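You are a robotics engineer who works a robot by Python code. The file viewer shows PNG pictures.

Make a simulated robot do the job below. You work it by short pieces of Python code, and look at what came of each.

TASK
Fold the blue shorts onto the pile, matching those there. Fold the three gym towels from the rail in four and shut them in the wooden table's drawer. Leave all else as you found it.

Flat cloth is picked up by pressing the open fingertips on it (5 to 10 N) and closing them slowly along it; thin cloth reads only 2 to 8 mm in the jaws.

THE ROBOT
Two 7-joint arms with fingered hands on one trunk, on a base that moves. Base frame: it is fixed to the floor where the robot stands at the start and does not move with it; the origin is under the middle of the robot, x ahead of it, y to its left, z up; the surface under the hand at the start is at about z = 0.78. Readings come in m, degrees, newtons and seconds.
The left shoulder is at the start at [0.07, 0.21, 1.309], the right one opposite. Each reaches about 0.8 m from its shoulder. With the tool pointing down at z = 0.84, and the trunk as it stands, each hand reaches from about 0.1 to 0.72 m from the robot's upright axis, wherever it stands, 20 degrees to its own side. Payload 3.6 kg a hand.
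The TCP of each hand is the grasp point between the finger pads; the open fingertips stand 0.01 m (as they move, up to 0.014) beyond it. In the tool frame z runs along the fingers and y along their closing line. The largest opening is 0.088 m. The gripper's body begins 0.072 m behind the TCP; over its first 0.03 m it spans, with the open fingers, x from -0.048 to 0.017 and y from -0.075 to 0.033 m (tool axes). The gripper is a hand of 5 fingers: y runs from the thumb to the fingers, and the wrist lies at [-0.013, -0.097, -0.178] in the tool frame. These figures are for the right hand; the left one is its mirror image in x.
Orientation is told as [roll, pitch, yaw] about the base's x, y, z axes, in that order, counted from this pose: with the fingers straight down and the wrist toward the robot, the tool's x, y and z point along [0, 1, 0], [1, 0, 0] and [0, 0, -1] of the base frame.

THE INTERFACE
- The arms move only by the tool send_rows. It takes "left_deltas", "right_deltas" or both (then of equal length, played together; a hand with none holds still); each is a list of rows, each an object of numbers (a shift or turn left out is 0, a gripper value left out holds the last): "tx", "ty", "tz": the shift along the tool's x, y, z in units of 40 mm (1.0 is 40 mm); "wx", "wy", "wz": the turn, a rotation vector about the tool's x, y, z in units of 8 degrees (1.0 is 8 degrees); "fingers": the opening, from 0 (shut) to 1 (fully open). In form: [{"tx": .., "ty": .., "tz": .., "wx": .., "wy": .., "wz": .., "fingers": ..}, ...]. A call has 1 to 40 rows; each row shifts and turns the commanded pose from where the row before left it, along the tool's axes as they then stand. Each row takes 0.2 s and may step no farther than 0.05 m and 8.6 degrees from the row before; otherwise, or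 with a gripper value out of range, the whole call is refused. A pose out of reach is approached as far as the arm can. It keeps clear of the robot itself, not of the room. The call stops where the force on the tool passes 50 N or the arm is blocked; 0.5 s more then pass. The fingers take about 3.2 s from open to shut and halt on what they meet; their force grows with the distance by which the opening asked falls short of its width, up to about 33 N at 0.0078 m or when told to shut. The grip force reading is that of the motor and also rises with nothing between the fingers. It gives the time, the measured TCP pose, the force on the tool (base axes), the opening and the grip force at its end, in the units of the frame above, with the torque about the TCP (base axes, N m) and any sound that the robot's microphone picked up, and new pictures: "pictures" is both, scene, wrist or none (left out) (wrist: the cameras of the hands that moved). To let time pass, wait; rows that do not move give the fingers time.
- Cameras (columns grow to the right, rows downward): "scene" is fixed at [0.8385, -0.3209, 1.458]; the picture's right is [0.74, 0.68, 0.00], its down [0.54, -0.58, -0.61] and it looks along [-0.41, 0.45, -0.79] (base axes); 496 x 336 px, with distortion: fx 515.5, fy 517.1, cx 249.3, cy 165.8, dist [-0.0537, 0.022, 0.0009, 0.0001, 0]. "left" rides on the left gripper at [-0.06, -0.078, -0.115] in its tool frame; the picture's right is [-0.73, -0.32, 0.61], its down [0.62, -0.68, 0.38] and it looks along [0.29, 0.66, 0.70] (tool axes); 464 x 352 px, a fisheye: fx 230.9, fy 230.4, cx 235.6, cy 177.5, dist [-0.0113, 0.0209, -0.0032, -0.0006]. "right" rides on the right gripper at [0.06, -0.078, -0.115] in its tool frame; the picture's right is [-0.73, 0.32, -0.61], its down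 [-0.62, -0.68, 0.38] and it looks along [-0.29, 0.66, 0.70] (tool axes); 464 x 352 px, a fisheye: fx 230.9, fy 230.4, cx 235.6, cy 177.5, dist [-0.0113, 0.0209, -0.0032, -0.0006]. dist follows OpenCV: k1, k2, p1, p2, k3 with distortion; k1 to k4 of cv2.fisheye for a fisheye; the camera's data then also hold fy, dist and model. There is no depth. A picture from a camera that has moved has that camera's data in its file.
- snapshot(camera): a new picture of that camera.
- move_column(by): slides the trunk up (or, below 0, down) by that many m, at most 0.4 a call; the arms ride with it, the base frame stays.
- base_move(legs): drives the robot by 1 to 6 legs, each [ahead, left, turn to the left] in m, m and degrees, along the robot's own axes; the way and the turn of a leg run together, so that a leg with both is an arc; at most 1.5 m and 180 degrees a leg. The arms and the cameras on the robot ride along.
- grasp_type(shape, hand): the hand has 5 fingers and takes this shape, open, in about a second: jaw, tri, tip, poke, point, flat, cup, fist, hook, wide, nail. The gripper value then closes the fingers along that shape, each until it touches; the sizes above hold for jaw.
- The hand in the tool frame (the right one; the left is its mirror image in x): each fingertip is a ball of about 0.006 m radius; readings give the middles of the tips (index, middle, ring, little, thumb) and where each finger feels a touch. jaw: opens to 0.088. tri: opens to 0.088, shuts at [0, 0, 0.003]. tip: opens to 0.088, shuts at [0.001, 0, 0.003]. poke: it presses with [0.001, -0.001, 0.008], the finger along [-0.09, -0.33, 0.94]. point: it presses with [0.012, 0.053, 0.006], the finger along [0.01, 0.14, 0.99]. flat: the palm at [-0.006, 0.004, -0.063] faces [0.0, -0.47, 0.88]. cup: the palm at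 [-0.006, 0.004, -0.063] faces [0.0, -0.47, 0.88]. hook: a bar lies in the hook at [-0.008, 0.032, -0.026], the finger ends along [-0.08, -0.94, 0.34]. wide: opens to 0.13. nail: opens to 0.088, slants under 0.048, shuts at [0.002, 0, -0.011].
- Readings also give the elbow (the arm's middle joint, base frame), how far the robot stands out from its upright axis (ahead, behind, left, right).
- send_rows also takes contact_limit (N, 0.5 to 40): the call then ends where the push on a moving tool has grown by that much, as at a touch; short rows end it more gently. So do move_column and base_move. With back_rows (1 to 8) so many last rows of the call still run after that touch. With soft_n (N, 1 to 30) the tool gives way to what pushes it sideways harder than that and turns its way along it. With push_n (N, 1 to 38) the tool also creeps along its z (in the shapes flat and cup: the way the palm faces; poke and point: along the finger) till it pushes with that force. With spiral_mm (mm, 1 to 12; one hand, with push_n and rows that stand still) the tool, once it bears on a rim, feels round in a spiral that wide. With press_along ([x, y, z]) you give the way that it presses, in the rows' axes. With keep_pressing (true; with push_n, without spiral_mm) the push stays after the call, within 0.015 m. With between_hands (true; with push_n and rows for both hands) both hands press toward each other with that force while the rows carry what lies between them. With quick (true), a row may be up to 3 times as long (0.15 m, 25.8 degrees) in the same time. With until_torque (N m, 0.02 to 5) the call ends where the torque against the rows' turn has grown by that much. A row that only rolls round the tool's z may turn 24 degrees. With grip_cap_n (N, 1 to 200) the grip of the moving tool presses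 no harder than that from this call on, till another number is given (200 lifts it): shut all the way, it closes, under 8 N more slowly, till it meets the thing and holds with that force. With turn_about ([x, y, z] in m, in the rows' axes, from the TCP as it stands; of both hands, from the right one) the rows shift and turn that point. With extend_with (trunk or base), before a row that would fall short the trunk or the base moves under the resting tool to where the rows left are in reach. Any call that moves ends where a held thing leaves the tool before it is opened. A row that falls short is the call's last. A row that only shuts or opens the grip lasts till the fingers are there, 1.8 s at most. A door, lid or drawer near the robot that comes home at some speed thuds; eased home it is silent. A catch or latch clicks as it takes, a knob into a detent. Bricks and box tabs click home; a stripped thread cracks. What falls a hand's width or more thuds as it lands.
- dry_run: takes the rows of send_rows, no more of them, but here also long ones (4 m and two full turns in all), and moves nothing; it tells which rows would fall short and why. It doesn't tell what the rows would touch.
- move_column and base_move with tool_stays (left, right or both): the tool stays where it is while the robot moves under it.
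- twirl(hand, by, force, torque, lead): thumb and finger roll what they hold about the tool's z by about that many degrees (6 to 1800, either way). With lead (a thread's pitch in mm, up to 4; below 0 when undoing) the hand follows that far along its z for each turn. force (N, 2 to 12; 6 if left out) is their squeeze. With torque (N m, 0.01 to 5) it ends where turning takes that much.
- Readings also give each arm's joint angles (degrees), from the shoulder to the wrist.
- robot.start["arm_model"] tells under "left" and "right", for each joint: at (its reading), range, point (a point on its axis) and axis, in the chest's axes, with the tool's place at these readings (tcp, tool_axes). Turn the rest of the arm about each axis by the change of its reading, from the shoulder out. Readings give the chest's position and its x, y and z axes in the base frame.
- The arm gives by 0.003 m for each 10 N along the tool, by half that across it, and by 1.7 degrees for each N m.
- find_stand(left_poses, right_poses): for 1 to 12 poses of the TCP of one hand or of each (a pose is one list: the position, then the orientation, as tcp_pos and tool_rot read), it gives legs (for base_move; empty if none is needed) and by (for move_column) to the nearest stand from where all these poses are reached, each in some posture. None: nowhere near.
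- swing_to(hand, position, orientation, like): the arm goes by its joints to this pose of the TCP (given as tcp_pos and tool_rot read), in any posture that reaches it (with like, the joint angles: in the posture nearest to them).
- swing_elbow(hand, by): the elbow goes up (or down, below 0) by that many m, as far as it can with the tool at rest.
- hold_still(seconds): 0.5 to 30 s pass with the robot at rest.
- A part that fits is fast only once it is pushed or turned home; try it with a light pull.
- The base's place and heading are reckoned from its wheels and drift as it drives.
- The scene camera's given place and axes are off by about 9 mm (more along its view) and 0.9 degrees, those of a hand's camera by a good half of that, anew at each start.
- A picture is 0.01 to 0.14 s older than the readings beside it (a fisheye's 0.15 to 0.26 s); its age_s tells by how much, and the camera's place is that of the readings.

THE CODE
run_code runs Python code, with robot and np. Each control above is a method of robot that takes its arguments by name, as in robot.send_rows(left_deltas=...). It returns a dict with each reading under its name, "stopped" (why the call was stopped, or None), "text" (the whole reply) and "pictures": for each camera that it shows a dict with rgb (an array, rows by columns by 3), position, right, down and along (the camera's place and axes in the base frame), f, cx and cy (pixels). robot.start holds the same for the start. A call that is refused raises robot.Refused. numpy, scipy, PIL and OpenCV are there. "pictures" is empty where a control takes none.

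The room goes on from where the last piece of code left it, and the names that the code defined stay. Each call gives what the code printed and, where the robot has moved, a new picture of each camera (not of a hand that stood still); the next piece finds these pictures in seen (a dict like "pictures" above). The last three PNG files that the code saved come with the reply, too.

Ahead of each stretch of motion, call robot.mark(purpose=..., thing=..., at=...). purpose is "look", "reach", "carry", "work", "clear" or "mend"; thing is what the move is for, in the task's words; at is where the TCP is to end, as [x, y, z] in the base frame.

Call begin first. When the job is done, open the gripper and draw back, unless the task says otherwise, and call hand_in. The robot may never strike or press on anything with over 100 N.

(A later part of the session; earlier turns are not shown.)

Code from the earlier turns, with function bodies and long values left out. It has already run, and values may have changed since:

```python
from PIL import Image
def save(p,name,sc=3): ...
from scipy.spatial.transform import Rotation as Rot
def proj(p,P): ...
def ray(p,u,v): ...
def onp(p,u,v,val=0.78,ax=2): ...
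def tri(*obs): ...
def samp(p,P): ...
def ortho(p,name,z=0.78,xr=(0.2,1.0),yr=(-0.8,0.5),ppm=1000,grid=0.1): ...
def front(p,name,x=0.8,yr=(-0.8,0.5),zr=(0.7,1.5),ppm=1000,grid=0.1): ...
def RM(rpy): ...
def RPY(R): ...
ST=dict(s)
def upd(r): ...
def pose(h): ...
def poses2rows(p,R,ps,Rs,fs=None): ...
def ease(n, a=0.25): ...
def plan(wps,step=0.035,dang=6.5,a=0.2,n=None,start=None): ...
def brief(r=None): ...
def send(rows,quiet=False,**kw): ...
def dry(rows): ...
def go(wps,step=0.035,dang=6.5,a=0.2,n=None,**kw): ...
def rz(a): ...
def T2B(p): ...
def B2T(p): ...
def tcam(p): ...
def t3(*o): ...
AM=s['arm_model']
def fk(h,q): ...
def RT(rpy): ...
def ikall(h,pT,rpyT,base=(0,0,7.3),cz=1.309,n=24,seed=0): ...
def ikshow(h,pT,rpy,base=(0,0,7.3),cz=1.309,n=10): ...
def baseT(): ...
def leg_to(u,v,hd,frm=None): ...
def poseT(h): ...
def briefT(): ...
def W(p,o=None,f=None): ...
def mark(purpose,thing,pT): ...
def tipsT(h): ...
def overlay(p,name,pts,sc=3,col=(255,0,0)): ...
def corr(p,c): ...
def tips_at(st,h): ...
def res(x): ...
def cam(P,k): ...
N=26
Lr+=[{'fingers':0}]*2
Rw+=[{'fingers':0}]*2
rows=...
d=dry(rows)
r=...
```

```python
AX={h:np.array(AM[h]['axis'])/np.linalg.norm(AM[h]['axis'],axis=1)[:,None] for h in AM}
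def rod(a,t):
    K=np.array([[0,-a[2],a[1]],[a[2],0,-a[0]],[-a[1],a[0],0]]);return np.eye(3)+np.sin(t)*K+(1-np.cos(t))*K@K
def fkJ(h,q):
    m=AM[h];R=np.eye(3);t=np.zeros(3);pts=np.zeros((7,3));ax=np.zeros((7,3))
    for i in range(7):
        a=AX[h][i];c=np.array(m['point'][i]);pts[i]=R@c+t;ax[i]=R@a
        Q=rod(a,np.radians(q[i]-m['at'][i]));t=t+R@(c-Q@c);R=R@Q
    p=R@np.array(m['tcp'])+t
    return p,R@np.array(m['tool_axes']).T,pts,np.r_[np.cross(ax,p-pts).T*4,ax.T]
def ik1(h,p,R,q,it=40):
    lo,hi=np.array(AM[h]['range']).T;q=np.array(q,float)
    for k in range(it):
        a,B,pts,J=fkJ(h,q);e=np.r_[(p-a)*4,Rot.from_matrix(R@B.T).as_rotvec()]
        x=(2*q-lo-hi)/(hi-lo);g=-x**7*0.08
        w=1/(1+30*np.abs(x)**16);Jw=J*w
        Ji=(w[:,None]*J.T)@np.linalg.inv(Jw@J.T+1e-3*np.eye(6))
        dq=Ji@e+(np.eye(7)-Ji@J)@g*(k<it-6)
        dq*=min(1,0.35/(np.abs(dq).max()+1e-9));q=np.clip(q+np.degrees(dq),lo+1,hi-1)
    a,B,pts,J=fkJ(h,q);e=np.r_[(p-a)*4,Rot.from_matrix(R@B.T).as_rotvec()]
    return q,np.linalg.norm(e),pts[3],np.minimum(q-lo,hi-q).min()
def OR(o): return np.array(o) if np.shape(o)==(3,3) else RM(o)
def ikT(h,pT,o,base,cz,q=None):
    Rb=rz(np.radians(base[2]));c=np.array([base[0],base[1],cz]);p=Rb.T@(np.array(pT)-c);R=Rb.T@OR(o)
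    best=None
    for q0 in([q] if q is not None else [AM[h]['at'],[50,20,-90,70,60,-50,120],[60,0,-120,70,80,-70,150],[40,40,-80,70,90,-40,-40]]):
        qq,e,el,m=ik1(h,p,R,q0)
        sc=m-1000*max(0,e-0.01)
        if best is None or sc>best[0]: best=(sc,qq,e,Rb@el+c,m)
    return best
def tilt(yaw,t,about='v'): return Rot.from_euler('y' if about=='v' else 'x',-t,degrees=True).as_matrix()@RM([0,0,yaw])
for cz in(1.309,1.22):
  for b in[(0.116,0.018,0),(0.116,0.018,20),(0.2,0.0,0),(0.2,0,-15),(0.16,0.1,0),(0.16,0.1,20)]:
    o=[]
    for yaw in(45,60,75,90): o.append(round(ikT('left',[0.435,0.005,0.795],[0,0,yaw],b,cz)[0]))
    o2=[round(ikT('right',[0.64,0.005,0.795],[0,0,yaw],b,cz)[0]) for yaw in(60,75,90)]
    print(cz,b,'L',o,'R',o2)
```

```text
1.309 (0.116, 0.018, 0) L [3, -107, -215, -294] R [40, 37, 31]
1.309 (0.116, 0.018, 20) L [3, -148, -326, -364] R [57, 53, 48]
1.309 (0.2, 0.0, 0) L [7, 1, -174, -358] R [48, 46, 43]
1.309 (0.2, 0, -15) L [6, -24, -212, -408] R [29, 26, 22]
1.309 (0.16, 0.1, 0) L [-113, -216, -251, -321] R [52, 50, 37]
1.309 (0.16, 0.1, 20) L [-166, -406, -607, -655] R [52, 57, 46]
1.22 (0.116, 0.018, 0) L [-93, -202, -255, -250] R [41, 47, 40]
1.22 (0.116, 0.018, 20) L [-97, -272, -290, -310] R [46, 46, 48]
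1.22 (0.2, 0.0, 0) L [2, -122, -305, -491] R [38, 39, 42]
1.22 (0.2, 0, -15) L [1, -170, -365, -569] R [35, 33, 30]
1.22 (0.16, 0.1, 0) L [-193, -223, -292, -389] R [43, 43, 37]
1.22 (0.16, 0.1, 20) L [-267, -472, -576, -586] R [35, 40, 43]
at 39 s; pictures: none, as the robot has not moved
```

```python
for cz in(1.309,1.39):
  for b in[(0.17,-0.06,0),(0.17,-0.1,0),(0.21,-0.06,0),(0.21,-0.1,0),(0.21,-0.1,12),(0.19,-0.14,12),(0.21,-0.1,-10)]:
    o=[round(ikT('left',[0.44,0.005,0.795],[0,0,yaw],b,cz)[0]) for yaw in(45,60,75,90)]
    o2=[round(ikT('right',[0.64,0.005,0.795],[0,0,yaw],b,cz)[0]) for yaw in(75,90)]
    o3=[round(ikT('left',p,tilt(-25,t),b,cz)[0]) for p,t in(([0.81,-0.265,1.06],25),([0.61,-0.265,0.83],35))]
    o4=[ikT('right',p,tilt(0,t),b,cz) for p,t in(([0.81,-0.48,1.06],25),([0.61,-0.48,0.83],35))]
    print(cz,b,'L',o,'R',o2,'placeL',o3,'placeR',[(round(a[0]),a[3][1].round(2)) for a in o4])
```

```text
1.309 (0.17, -0.06, 0) L [10, 4, -78, -277] R [33, 30] placeL [7, 8] placeR [(56, np.float64(-0.54)), (52, np.float64(-0.52))]
1.309 (0.17, -0.1, 0) L [13, 7, 1, -197] R [26, 22] placeL [16, 17] placeR [(50, np.float64(-0.58)), (45, np.float64(-0.45))]
1.309 (0.21, -0.06, 0) L [12, 6, -30, -220] R [38, 35] placeL [11, 10] placeR [(50, np.float64(-0.56)), (47, np.float64(-0.53))]
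1.309 (0.21, -0.1, 0) L [14, 8, 2, -141] R [31, 28] placeL [19, 18] placeR [(45, np.float64(-0.6)), (38, np.float64(-0.43))]
1.309 (0.21, -0.1, 12) L [15, 9, 3, -111] R [46, 44] placeL [2, 10] placeR [(38, np.float64(-0.59)), (29, np.float64(-0.37))]
1.309 (0.19, -0.14, 12) L [16, 10, 4, -70] R [38, 36] placeL [8, 16] placeR [(37, np.float64(-0.62)), (29, np.float64(-0.47))]
1.309 (0.21, -0.1, -10) L [13, 7, 2, -173] R [18, 13] placeL [18, 18] placeR [(48, np.float64(-0.59)), (51, np.float64(-0.49))]
1.39 (0.17, -0.06, 0) L [15, 9, 3, -91] R [16, -29] placeL [-51, -541] placeR [(62, np.float64(-0.51)), (42, np.float64(-0.38))]
1.39 (0.17, -0.1, 0) L [17, 11, 6, 1] R [-21, -78] placeL [12, -15] placeR [(56, np.float64(-0.55)), (44, np.float64(-0.52))]
1.39 (0.21, -0.06, 0) L [15, 10, 4, -58] R [27, 22] placeL [8, -183] placeR [(59, np.float64(-0.53)), (40, np.float64(-0.37))]
1.39 (0.21, -0.1, 0) L [17, 12, 7, 2] R [19, 7] placeL [17, 7] placeR [(54, np.float64(-0.56)), (43, np.float64(-0.52))]
1.39 (0.21, -0.1, 12) L [18, 13, 7, 2] R [36, 33] placeL [-137, -220] placeR [(46, np.float64(-0.58)), (39, np.float64(-0.51))]
1.39 (0.19, -0.14, 12) L [18, 15, 9, 4] R [26, 19] placeL [4, 4] placeR [(46, np.float64(-0.61)), (38, np.float64(-0.5))]
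1.39 (0.21, -0.1, -10) L [17, 12, 6, 1] R [-35, -97] placeL [21, 17] placeR [(54, np.float64(-0.55)), (43, np.float64(-0.53))]
at 39 s; pictures: none, as the robot has not moved
```

```python
mark('clear','the blue shorts',[0.39,-0.16,0.89])
def cat(*rs):
    out={}
    for k in rs[0]: out[k]=sum([r[k] for r in rs],[])
    return out
rows=plan({'left':[W([0.447,0.247,0.812],None,0.5),W([0.39,0.247,0.83],[0,-36,0],0.55),W([0.385,0.235,0.89],[0,-20,8],1)],
           'right':[W([0.433,-0.16,0.813],None,0.34),W([0.376,-0.16,0.83],[0,-36,0],0.38),W([0.375,-0.15,0.89],[0,-20,12],0.68)]},step=0.015,a=0.3)
pre={'left_deltas':[{'fingers':0.4}],'right_deltas':[{'fingers':0.27}]}
rows=cat(pre,rows);print(len(rows['left_deltas']))
r=send(rows,pictures='both');briefT();P4=r['pictures']
save(P4['right'],'r.png',2);save(P4['left'],'l.png',2);ortho(cam(P4,'scene'),'o.png',z=0.787,xr=(0.25,0.95),yr=(-0.35,0.45),ppm=1300,grid=0.05)
```

```text
13
t 43.4 stopped: None base [0.1178, 0.0031, -7.3] chest z 1.308
  left [0.4126, 0.1838, 0.8894] [0.0, -20.1, 0.6] F [-0.3, 1.6, 0.0] w 0.0832 gf 0.1 J [-20.6, 59.6, -56.2, 133.8, -50.9, -71.4, 98.9] el [0.199, 0.457, 1.138]
  right [0.3539, -0.1967, 0.8902] [0.2, -20.2, 4.7] F [-1.0, 0.7, 0.0] w 0.0818 gf 0.0 J [-42.6, 45.8, -29.8, 134.0, -48.5, -39.2, 72.1] el [0.001, -0.407, 1.126]
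  | left joints allow a turn about the tool's z of: [80.0, -70.0]
  | right joints allow a turn about the tool's z of: [80.0, -240.0]
  T base [0.116 0.018 0.   ] out [0.33, 0.27, 0.53, 0.5]
  T left [0.3859 0.2347 0.8894] [  0.  -20.1   7.9] elbow [0.139 0.479 1.138]
  T right [ 0.376  -0.1501  0.8902] [  0.2 -20.2  12. ] elbow [ 0.053 -0.404  1.126]
at 43 s; pictures: scene, right, left, r.png, l.png, o.png
```

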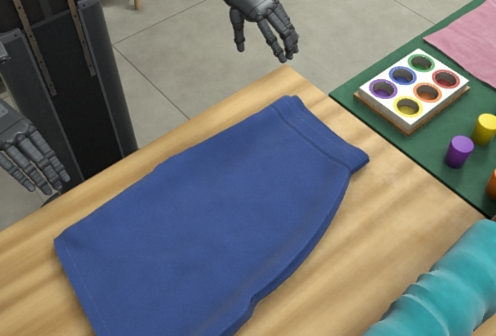

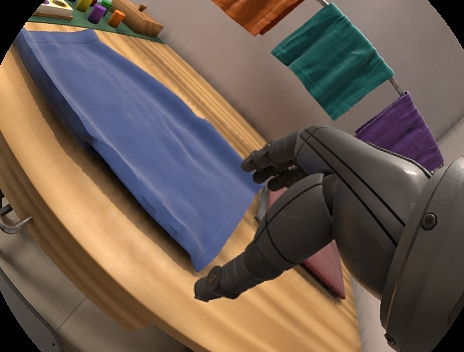

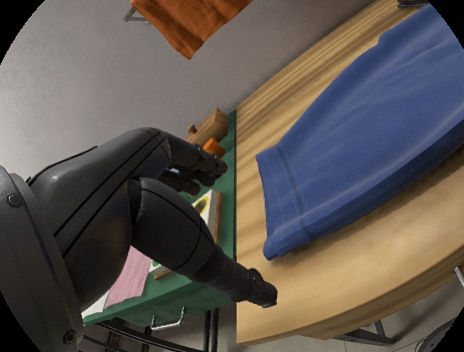

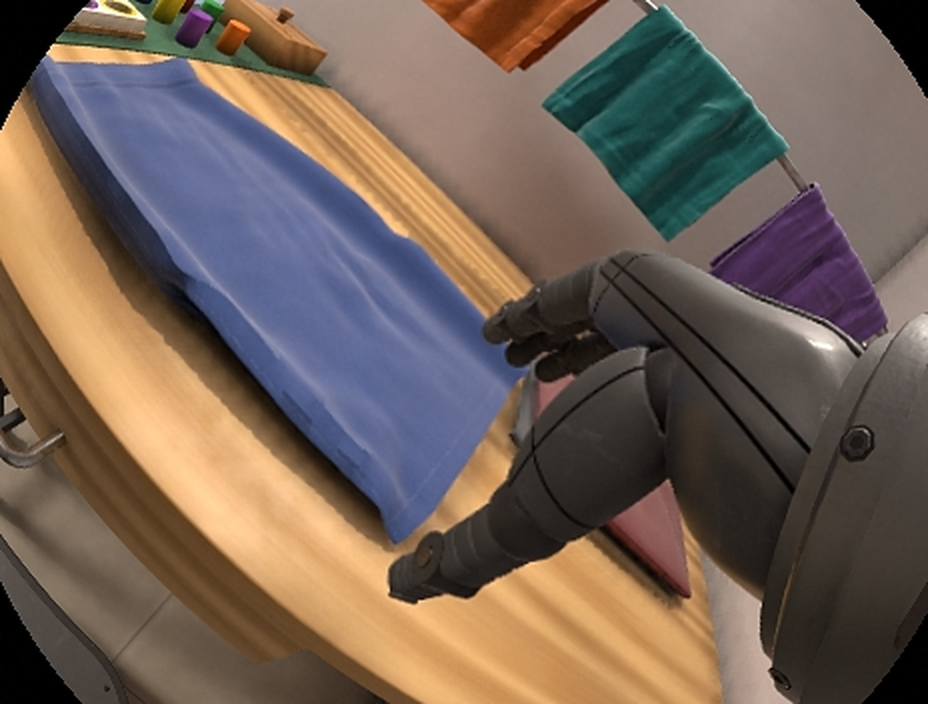

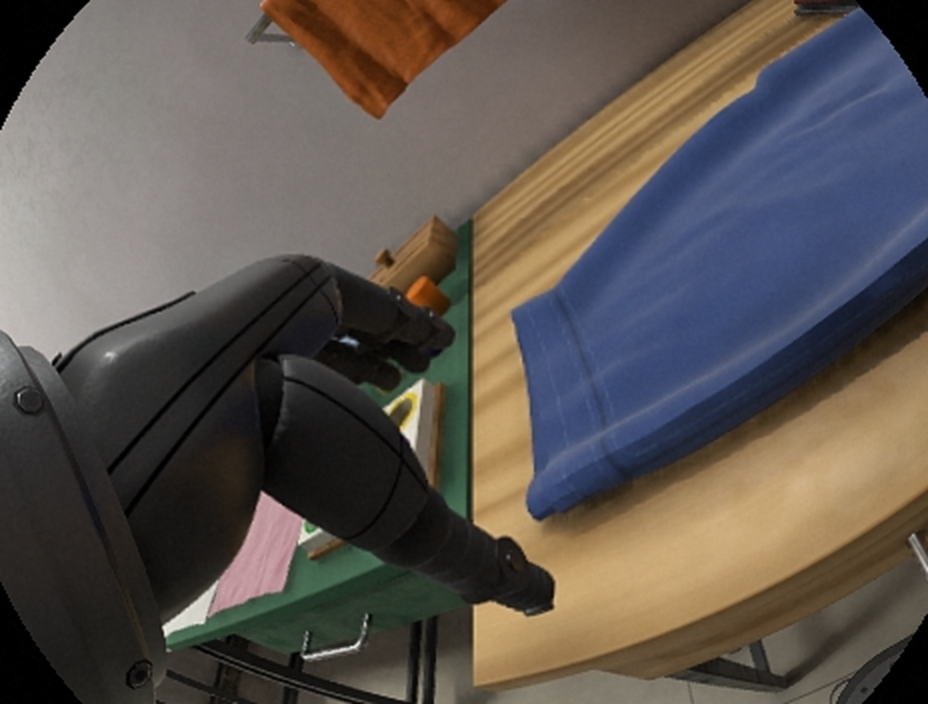

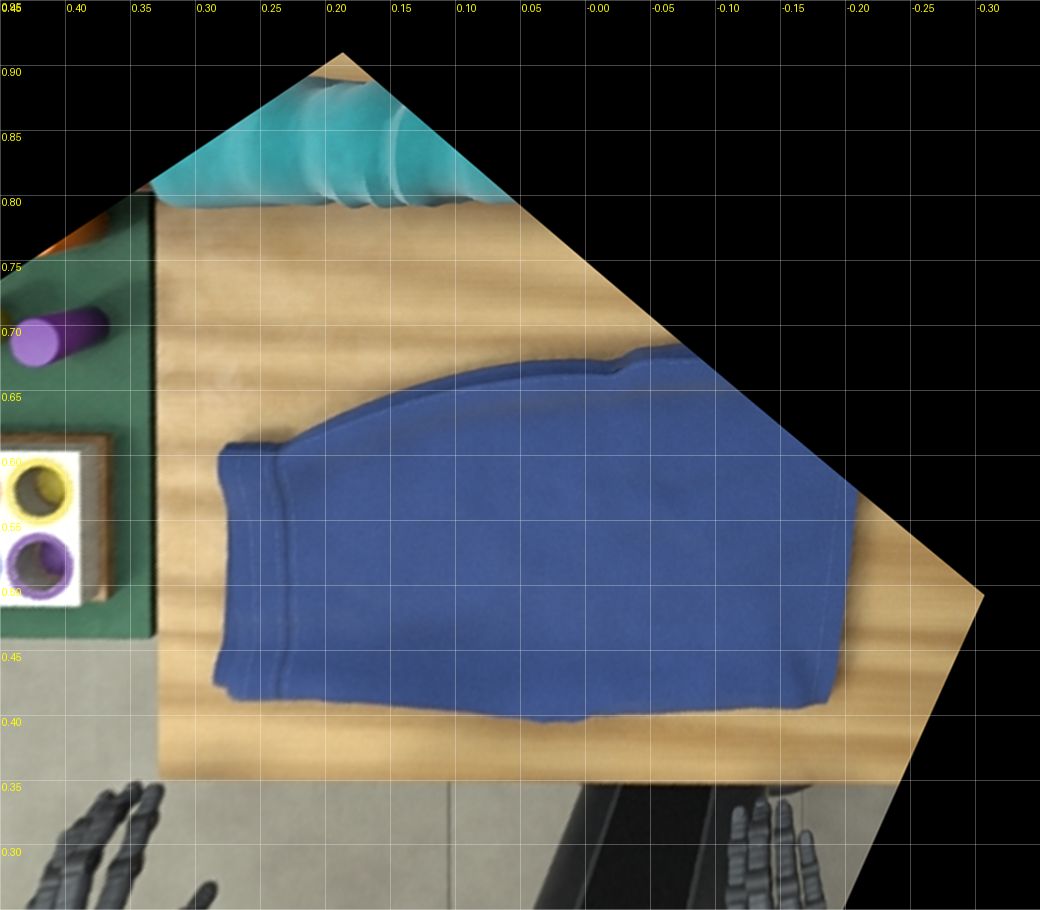

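```python
L4,Rr4=cam(P4,'left'),cam(P4,'right')
print('foot',onp(L4,785/2,685/2,0.0),onp(L4,700/2,660/2,0.0),onp(L4,755/2,640/2,0.0))
print('base corner',onp(L4,835/2,700/2,0.25),onp(Rr4,120/2,690/2,0.25))
a=front(L4,None,x=0.346,yr=(-0.3,0.4),zr=(0.55,0.85),ppm=1800,grid=0.05);b=front(Rr4,None,x=0.346,yr=(-0.3,0.4),zr=(0.55,0.85),ppm=1800,grid=0.05)
def stack(ims,name,vert=True):
    w=max(i.width for i in ims) if vert else sum(i.width for i in ims);h=sum(i.height for i in ims) if vert else max(i.height for i in ims)
    o=Image.new('RGB',(w,h));k=0
    for i in ims:
        o.paste(i,(0,k) if vert else (k,0));k+=i.height if vert else i.width
    o.save(name)
stack([a,b],'f.png')
def crop(p,box,sc=6):
    im=Image.fromarray(np.asarray(p['rgb']).astype(np.uint8)).crop(box);return im.resize((im.width*sc,im.height*sc),Image.LANCZOS)
crop(Rr4,(0,110,230,352),5).save('c.png')
ortho(Rr4,'o.png',z=0.787,xr=(0.3,0.8),yr=(-0.3,0.35),ppm=1600,grid=0.05)
```

```text
foot [0.37597969 0.29902909 0.        ] [0.49062432 0.44797644 0.        ] [0.48619196 0.32938994 0.        ]
base corner [0.30363227 0.20474375 0.25      ] [ 0.31350374 -0.14742285  0.25      ]
at 43 s; pictures: f.png, c.png, o.png
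```

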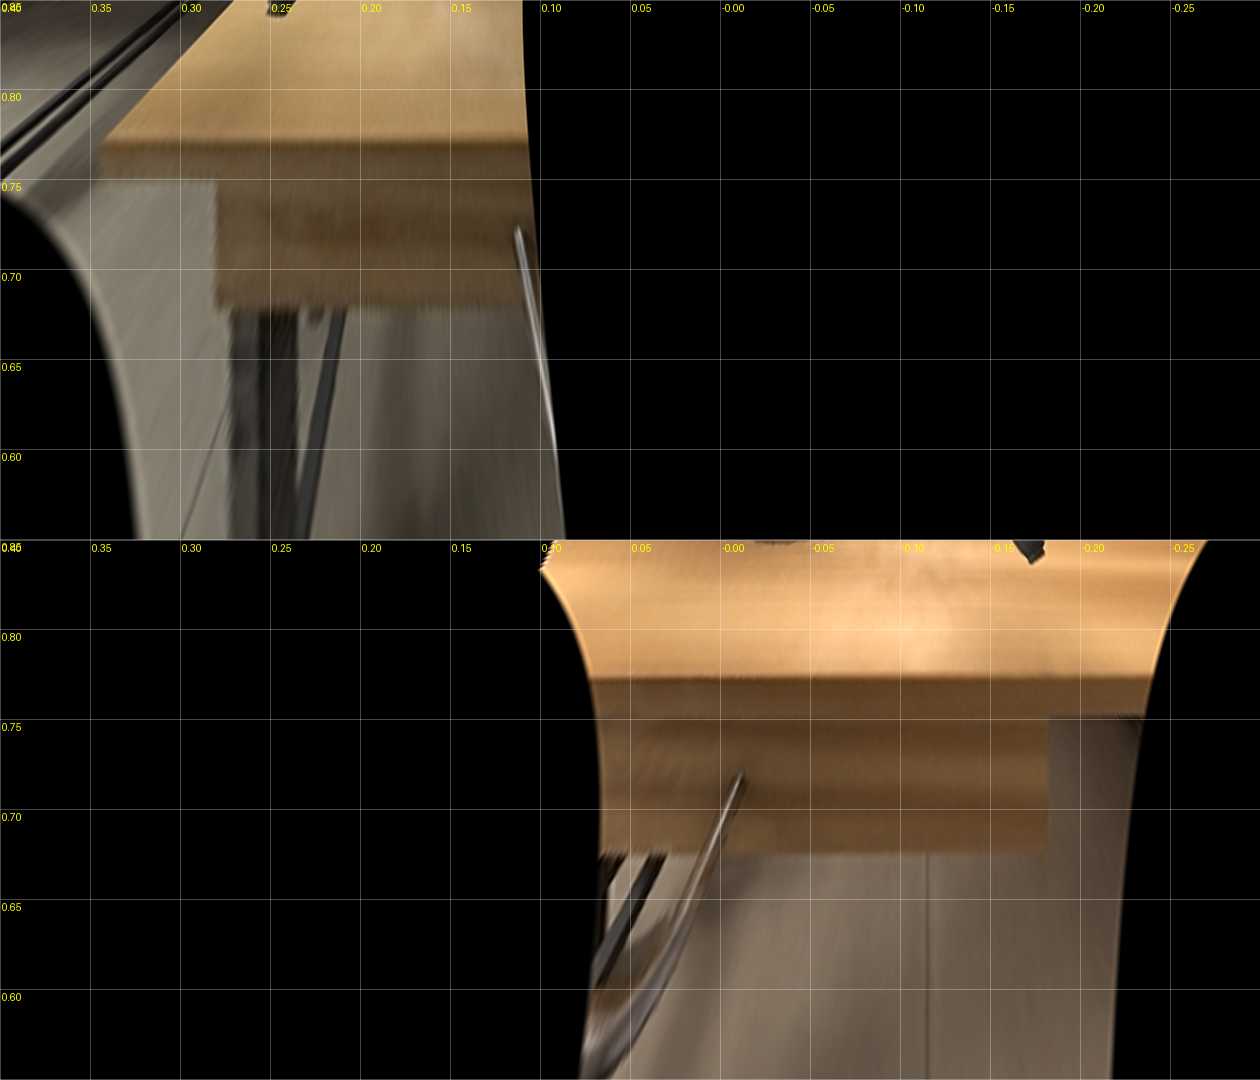

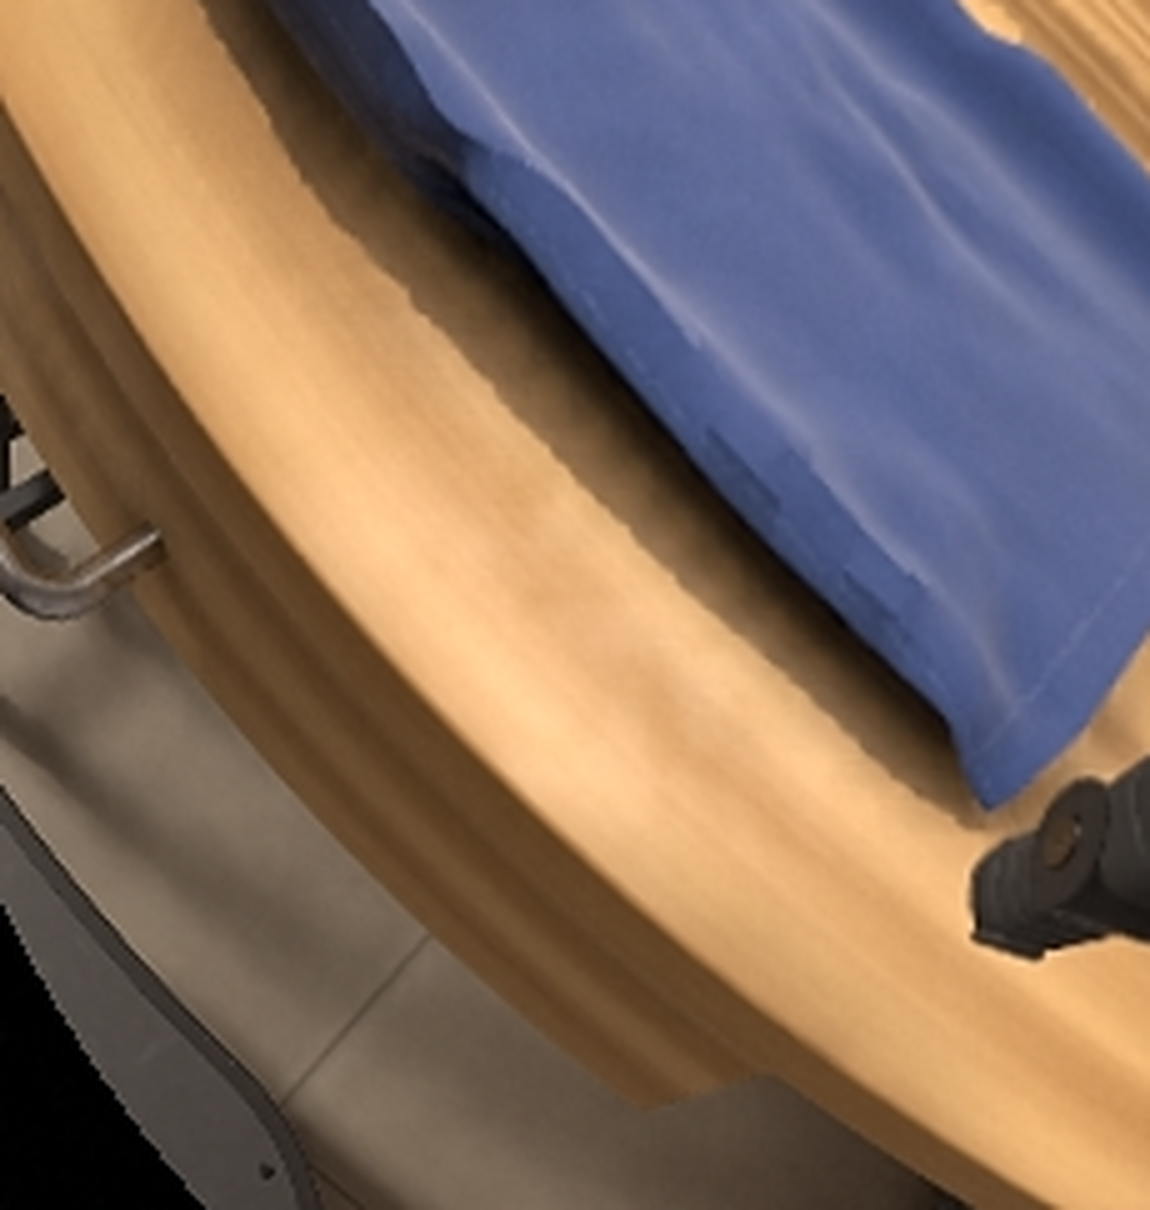

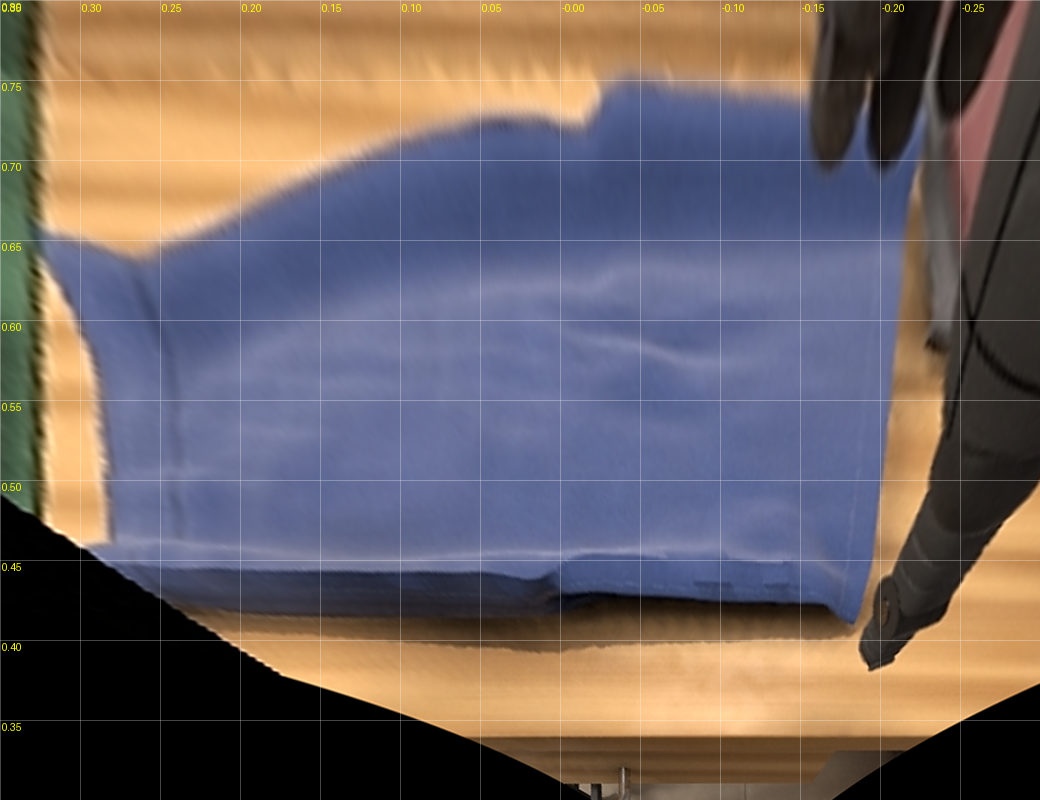

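```python
mark('reach','the blue shorts',[0.635,0.005,0.835])
r=upd(robot.base_move(legs=[leg_to(0.2,-0.065,0)]));brief(r);briefT()
rows=plan({'left':[W([0.46,0.08,0.875],[0,-5,35]),W([0.452,0.008,0.835],[0,0,55],1)],'right':[W([0.56,-0.1,0.885],[0,-5,55]),W([0.635,0.005,0.835],[0,0,88],0.68)]})
print(len(rows['left_deltas']));d=dry(rows)
```

```text
t 44.8 stopped: None base [0.1891, -0.09, -7.5] chest z 1.308
  left [0.4827, 0.0922, 0.8892] [-0.1, -20.2, 0.7] F [-0.1, 0.9, 0.7] w 0.0832 gf 0.1 J [-20.7, 59.6, -56.2, 133.7, -50.9, -71.3, 99.0] el [0.271, 0.363, 1.138]
  right [0.4238, -0.2887, 0.8905] [0.0, -20.3, 4.7] F [-0.1, 0.3, 0.6] w 0.0818 gf 0.2 J [-42.7, 45.8, -29.7, 133.8, -48.7, -39.0, 72.3] el [0.072, -0.501, 1.126]
  T base [ 0.199 -0.065 -0.2  ] out [0.32, 0.27, 0.54, 0.49]
  T left [0.4671 0.1528 0.8892] [ -0.1 -20.2   8. ] elbow [0.223 0.394 1.138]
  T right [ 0.457  -0.2325  0.8905] [  0.  -20.3  12. ] elbow [ 0.135 -0.488  1.126]
15
left hand would fall short: row 13, 14, 15 (row 13: the arm would meet the robot's body; short by 0.016 m and 4.0 degrees; the last pose is in reach with the trunk moved by -0.1 m; with extend_with the robot looks for a place from which the rows are in reach)
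left fingertips at the last pose, as now bent (base frame): [[0.488, -0.018, 0.833], [0.477, -0.008, 0.831], [0.467, 0.001, 0.835], [0.455, 0.006, 0.85], [0.416, -0.09, 0.834]]
right fingertips at the last pose, as now bent (base frame): [[0.635, -0.027, 0.832], [0.649, -0.03, 0.831], [0.663, -0.031, 0.834], [0.675, -0.036, 0.85], [0.624, -0.127, 0.833]]
at 45 s; pictures: scene, right, left
```

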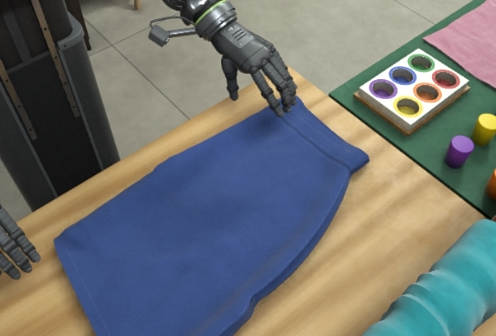

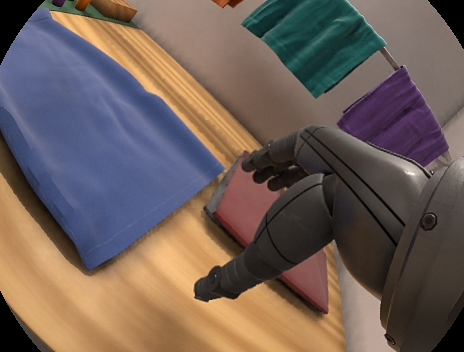

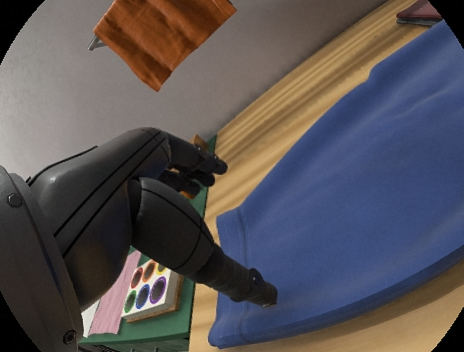

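```python
def dtxt(rows):
    t=robot.dry_run(**rows)['text'];return ' / '.join(l for l in t.split('\n') if 'fingertips' not in l)
for yaw in(50,45,40,35,-90):
  for u in(0.452,0.47):
    rows=plan({'left':[W([0.46,0.08,0.875],[0,-5,yaw*0.6]),W([u,0.008,0.835],[0,0,yaw]),W([u,0.008,0.79]),W([u+0.02,0.0,0.9],[0,0,yaw-10])],
               'right':[W([0.56,-0.1,0.885],[0,-5,55]),W([0.635,0.005,0.835],[0,0,88]),W([0.635,0.005,0.79]),W([0.65,-0.04,0.9],[0,0,78])]})
    print(yaw,u,len(rows['left_deltas']),dtxt(rows))
```

```text
50 0.452 20 left hand would fall short: row 13, 14, 19, 20 (row 13: the arm would meet the robot's body; short by 0.01 m and 2.0 degrees; the last pose is in reach with the trunk moved by -0.1 m; with extend_with the robot looks for a place from which the rows are in reach)
50 0.47 20 left hand would fall short: row 13, 14, 19, 20 (row 13: the arm would meet the robot's body; short by 0.014 m and 3.0 degrees; the last pose is in reach with the trunk moved by -0.1 m; with extend_with the robot looks for a place from which the rows are in reach)
45 0.452 20 left hand would fall short: row 19, 20 (row 19: the arm would meet the robot's body; short by 0.012 m and 1.0 degrees; the last pose is in reach with the trunk moved by 0.05 m; with extend_with the robot looks for a place from which the rows are in reach)
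45 0.47 20 left hand would fall short: row 14, 19, 20 (row 14: the arm would meet the robot's body; short by 0.005 m and 1.0 degrees; the last pose is in reach with the trunk moved by 0.05 m; with extend_with the robot looks for a place from which the rows are in reach)
40 0.452 20 left hand would fall short: row 20 (row 20: the arm would meet the robot's body; short by 0.006 m and 0.0 degrees; the last pose is in reach with the trunk moved by 0.05 m; with extend_with the robot looks for a place from which the rows are in reach)
40 0.47 20 left hand would fall short: row 20 (row 20: the arm would meet the robot's body; short by 0.013 m and 1.0 degrees; the last pose is in reach with the trunk moved by 0.05 m; with extend_with the robot looks for a place from which the rows are in reach)
35 0.452 20 every row is in reach
35 0.47 20 every row is in reach
-90 0.452 24 every row is in reach
-90 0.47 24 every row is in reach
at 47 s; pictures: scene
```

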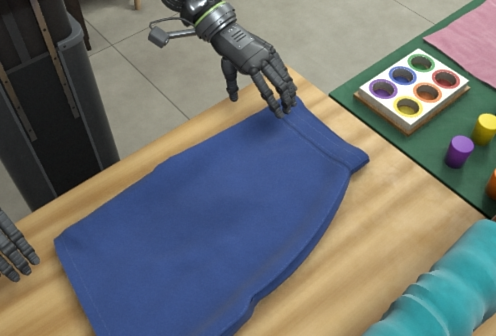

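```python
qL=ikT('left',[0.445,0.005,0.795],[0,0,-90],(0.199,-0.065,0),1.309,q=ST['left_joint angles'])[1];print(qL.round(0))
for b,cz in[((0.2,-0.065,0),1.309),((0.2,-0.065,0),1.24),((0.24,-0.03,-20),1.309),((0.26,-0.03,-30),1.27),((0.22,-0.03,-20),1.25)]:
  for yaw in(-135,-150,-165):
    o=[]
    for t1,t2 in((15,20),(30,35)):
      a=ikT('left',[0.79,-0.27,1.06],tilt(yaw,t1),b,cz,q=qL);c=ikT('left',[0.61,-0.27,0.83],tilt(yaw,t2),b,cz,q=a[1])
      wr=np.array([0.79,-0.27,1.06])+tilt(yaw,t1)@[0.013,-0.097,-0.178]
      o.append((t1,round(a[0]),round(c[0]),wr.round(2).tolist()))
    print(b,cz,yaw,o)
  o4=[ikT('right',p,tilt(0,t),b,cz) for p,t in(([0.79,-0.48,1.06],25),([0.61,-0.48,0.83],35))];print('   R',[(round(a[0]),a[3].round(2)) for a in o4])
```

```text
[  49.   44. -115.  110.   36.  -22.   -0.]
(0.2, -0.065, 0) 1.309 -135 [(15, -356, -668, [0.82, -0.21, 1.25]), (30, -374, 11, [0.77, -0.21, 1.25])]
(0.2, -0.065, 0) 1.309 -150 [(15, -268, -167, [0.83, -0.23, 1.26]), (30, -599, -833, [0.78, -0.23, 1.26])]
(0.2, -0.065, 0) 1.309 -165 [(15, -379, -237, [0.84, -0.26, 1.26]), (30, -714, -967, [0.79, -0.26, 1.26])]
   R [(47, array([ 0.36, -0.57,  1.28])), (48, array([ 0.24, -0.53,  1.14]))]
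(0.2, -0.065, 0) 1.24 -135 [(15, -176, 11, [0.82, -0.21, 1.25]), (30, -423, -768, [0.77, -0.21, 1.25])]
(0.2, -0.065, 0) 1.24 -150 [(15, -272, 5, [0.83, -0.23, 1.26]), (30, -605, -871, [0.78, -0.23, 1.26])]
(0.2, -0.065, 0) 1.24 -165 [(15, -401, -141, [0.84, -0.26, 1.26]), (30, -400, 4, [0.79, -0.26, 1.26])]
   R [(43, array([ 0.35, -0.57,  1.23])), (31, array([ 0.16, -0.47,  1.03]))]
(0.24, -0.03, -20) 1.309 -135 [(15, 16, 27, [0.82, -0.21, 1.25]), (30, 28, 27, [0.77, -0.21, 1.25])]
(0.24, -0.03, -20) 1.309 -150 [(15, 5, 22, [0.83, -0.23, 1.26]), (30, 18, 23, [0.78, -0.23, 1.26])]
(0.24, -0.03, -20) 1.309 -165 [(15, -95, 17, [0.84, -0.26, 1.26]), (30, 11, 18, [0.79, -0.26, 1.26])]
   R [(53, array([ 0.34, -0.52,  1.2 ])), (63, array([ 0.18, -0.43,  1.07]))]
(0.26, -0.03, -30) 1.27 -135 [(15, 21, 37, [0.82, -0.21, 1.25]), (30, 27, 28, [0.77, -0.21, 1.25])]
(0.26, -0.03, -30) 1.27 -150 [(15, 12, 37, [0.83, -0.23, 1.26]), (30, 20, 28, [0.78, -0.23, 1.26])]
(0.26, -0.03, -30) 1.27 -165 [(15, 5, 30, [0.84, -0.26, 1.26]), (30, 14, 24, [0.79, -0.26, 1.26])]
   R [(48, array([ 0.34, -0.51,  1.17])), (59, array([ 0.18, -0.49,  1.08]))]
(0.22, -0.03, -20) 1.25 -135 [(15, 10, 30, [0.82, -0.21, 1.25]), (30, 22, 29, [0.77, -0.21, 1.25])]
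(0.22, -0.03, -20) 1.25 -150 [(15, -92, 25, [0.83, -0.23, 1.26]), (30, 13, 25, [0.78, -0.23, 1.26])]
(0.22, -0.03, -20) 1.25 -165 [(15, -198, 20, [0.84, -0.26, 1.26]), (30, 5, 20, [0.79, -0.26, 1.26])]
   R [(47, array([ 0.34, -0.52,  1.17])), (54, array([ 0.19, -0.51,  1.09]))]
at 47 s; pictures: none, as the robot has not moved
```

```python
mark('reach','the blue shorts',[0.635,0.005,0.835])
rows=plan({'left':[W([0.455,0.07,0.88],[0,-6,-55]),W([0.445,0.005,0.84],[0,0,-90],1)],'right':[W([0.57,-0.08,0.88],[0,-6,60]),W([0.635,0.005,0.84],[0,0,90],0.68)]})
t=dtxt(rows);print(t)
if 'every row' in t:
    r=send(rows,pictures='both');briefT();P5=r['pictures']
    tp=np.r_[tipsT('left'),tipsT('right')];dn=tp.copy();dn[:,2]=0.79;print(tp.round(3))
    overlay(cam(P5,'scene'),'s.png',tp,2);overlay(cam(P5,'right'),'r.png',dn,2);overlay(cam(P5,'left'),'l.png',dn,2)
```

```text
every row is in reach
t 52.3 stopped: None base [0.1894, -0.0903, -7.5] chest z 1.3082
  left [0.443, -0.0541, 0.8392] [-0.2, 0.2, -97.2] F [-0.1, 0.0, 0.4] w 0.0832 gf 0.0 J [44.8, 49.9, -104.1, 120.4, 41.3, -31.7, -7.5] el [0.462, 0.302, 1.148]
  right [0.6317, -0.078, 0.8393] [0.4, -0.2, 82.6] F [-0.1, 0.0, -0.4] w 0.0818 gf 0.1 J [48.2, 14.9, -83.3, 74.6, 75.8, -44.3, -40.3] el [0.452, -0.391, 1.108]
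  | left joints allow a turn about the tool's z of: [200.0, -130.0]
  | right joints allow a turn about the tool's z of: [100.0, -60.0]
  T base [ 0.199 -0.066 -0.2  ] out [0.5, 0.27, 0.5, 0.33]
  T left [0.4463 0.0026 0.8392] [ -0.2   0.2 -89.9] elbow [0.42  0.358 1.148]
  T right [0.6365 0.0029 0.8393] [ 0.4 -0.2 89.9] elbow [ 0.498 -0.33   1.108]
[[ 0.441 -0.047  0.837]
 [ 0.456 -0.047  0.836]
 [ 0.469 -0.047  0.839]
 [ 0.483 -0.043  0.854]
 [ 0.447  0.054  0.839]
 [ 0.632  0.052  0.838]
 [ 0.645  0.053  0.836]
 [ 0.659  0.054  0.84 ]
 [ 0.672  0.051  0.856]
 [ 0.637 -0.047  0.839]]
at 52 s; pictures: scene, right, left, s.png, r.png, l.png
```

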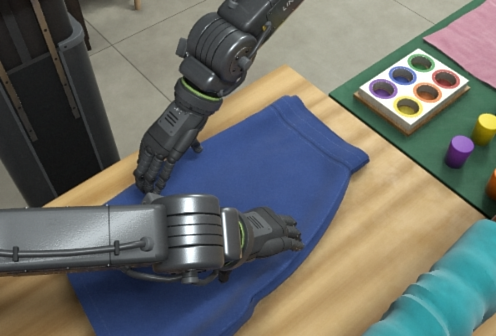

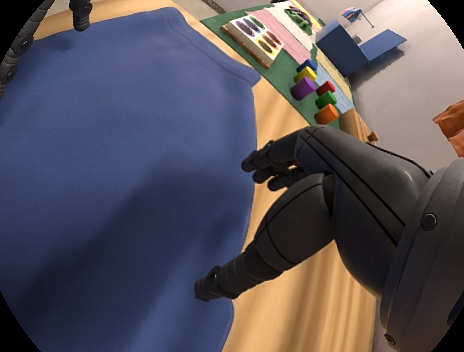

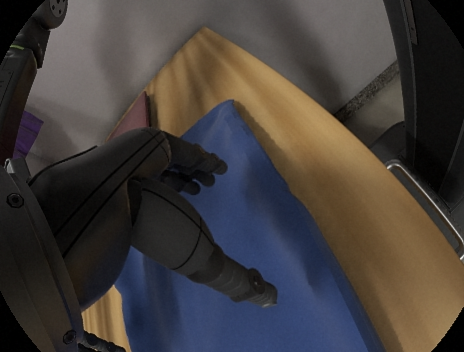

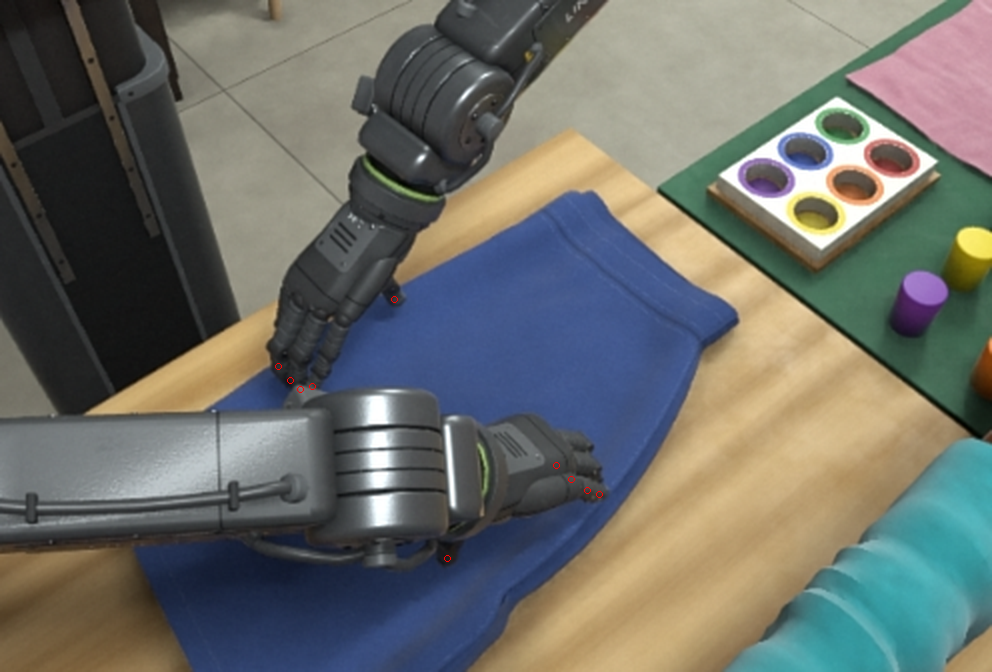

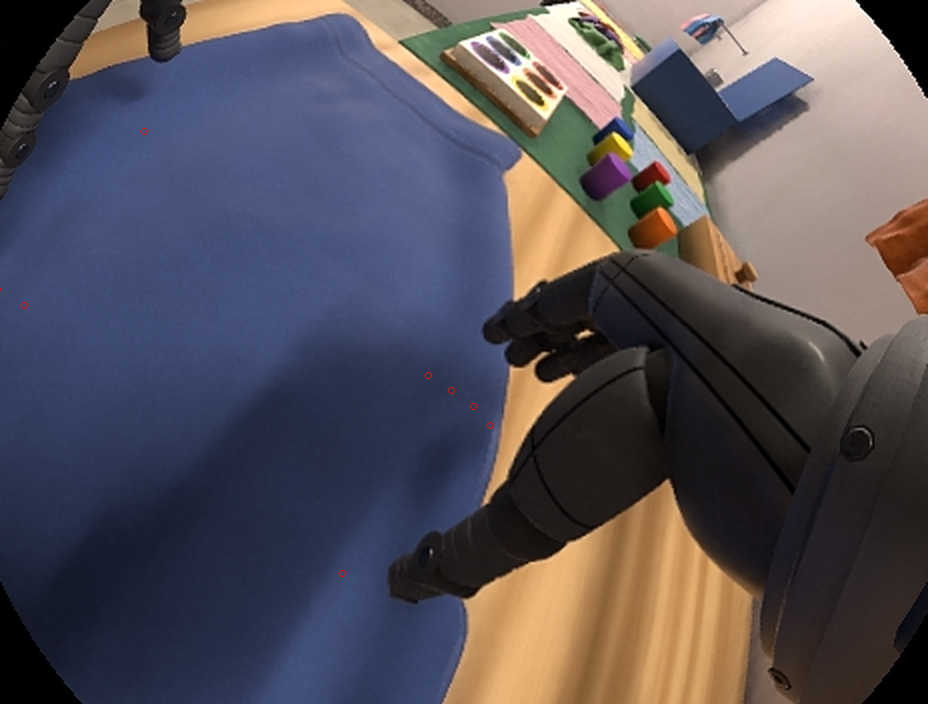

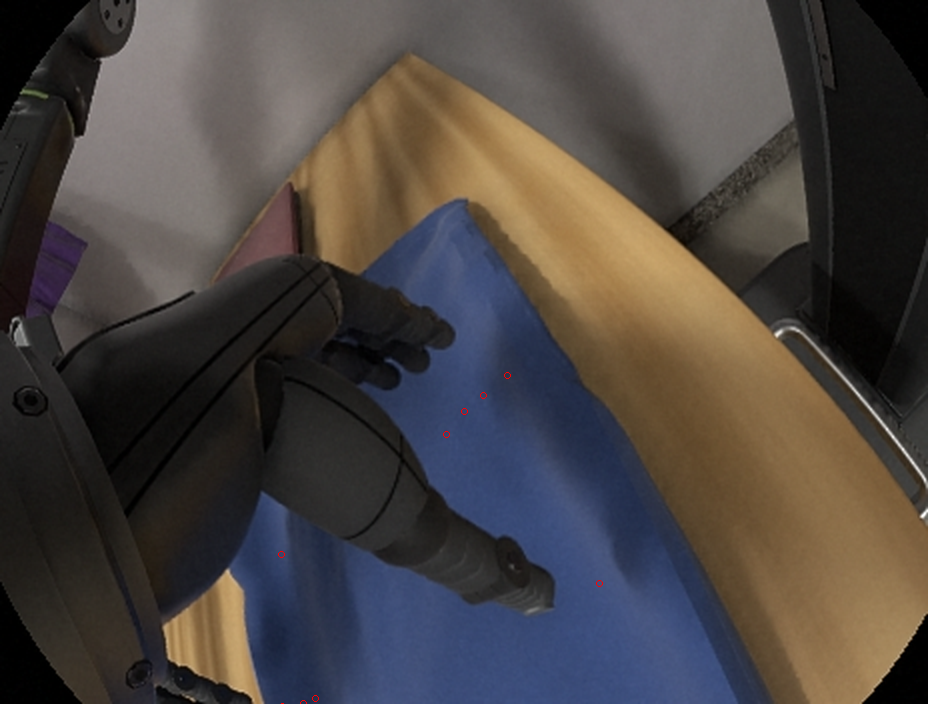

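```python
mark('reach','the blue shorts',[0.64,0.005,0.793])
r=go({'left':[W([0.441,0.005,0.799],[0,0,-90])],'right':[W([0.64,0.005,0.799],[0,0,90])]},step=0.012,quiet=True);briefT()
N=16
Lr=[{}]*3+[{'fingers':1-i/N} for i in range(1,N+1)]+[{'fingers':0}]
Rw=[{}]*3+[{'fingers':0.68*(1-i/N)} for i in range(1,N+1)]+[{'fingers':0}]
r=send({'left_deltas':Lr,'right_deltas':Rw},push_n=9,pictures='both');briefT()
def show(P,sc=2):
    for k,n in(('right','r.png'),('left','l.png'),('scene','s.png')):
        if k in P: save(P[k],n,sc)
show(r['pictures'],3)
```

```text
T base [ 0.199 -0.066 -0.2  ] out [0.51, 0.27, 0.49, 0.31]
  T left [0.4408 0.0053 0.7997] [  0.1  -0.2 -89.9] elbow [0.414 0.348 1.131]
  T right [0.6401 0.0053 0.7987] [-0.4  0.2 89.9] elbow [ 0.489 -0.307  1.094]
t 64.0 stopped: None base [0.1893, -0.0903, -7.5] chest z 1.3083
  left [0.4378, -0.0533, 0.7935] [0.2, -0.6, -97.2] F [2.2, -2.4, 9.5] w 0.0073 gf 33.2 J [40.7, 46.6, -105.3, 111.3, 39.8, -24.9, -10.0] el [0.456, 0.29, 1.128]
  right [0.6347, -0.0749, 0.7927] [-0.3, -0.3, 82.9] F [-2.5, 1.1, 10.1] w 0.0086 gf 33.0 J [44.2, 9.6, -82.1, 62.0, 79.3, -41.0, -51.6] el [0.444, -0.361, 1.091]
  | left_mean force: [0.08, -0.75, 7.94]
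  | right_mean force: [-0.2, 1.01, 8.31]
  | left joints allow a turn about the tool's z of: [20.0, -140.0]
  | right joints allow a turn about the tool's z of: [100.0, -40.0]
  T base [ 0.199 -0.066 -0.2  ] out [0.51, 0.27, 0.48, 0.3]
  T left [0.441  0.0028 0.7935] [  0.2  -0.6 -89.9] elbow [0.415 0.346 1.128]
  T right [0.6391 0.0064 0.7927] [-0.3 -0.3 90.2] elbow [ 0.486 -0.302  1.091]
at 64 s; pictures: scene, right, left, r.png, l.png, s.png
```

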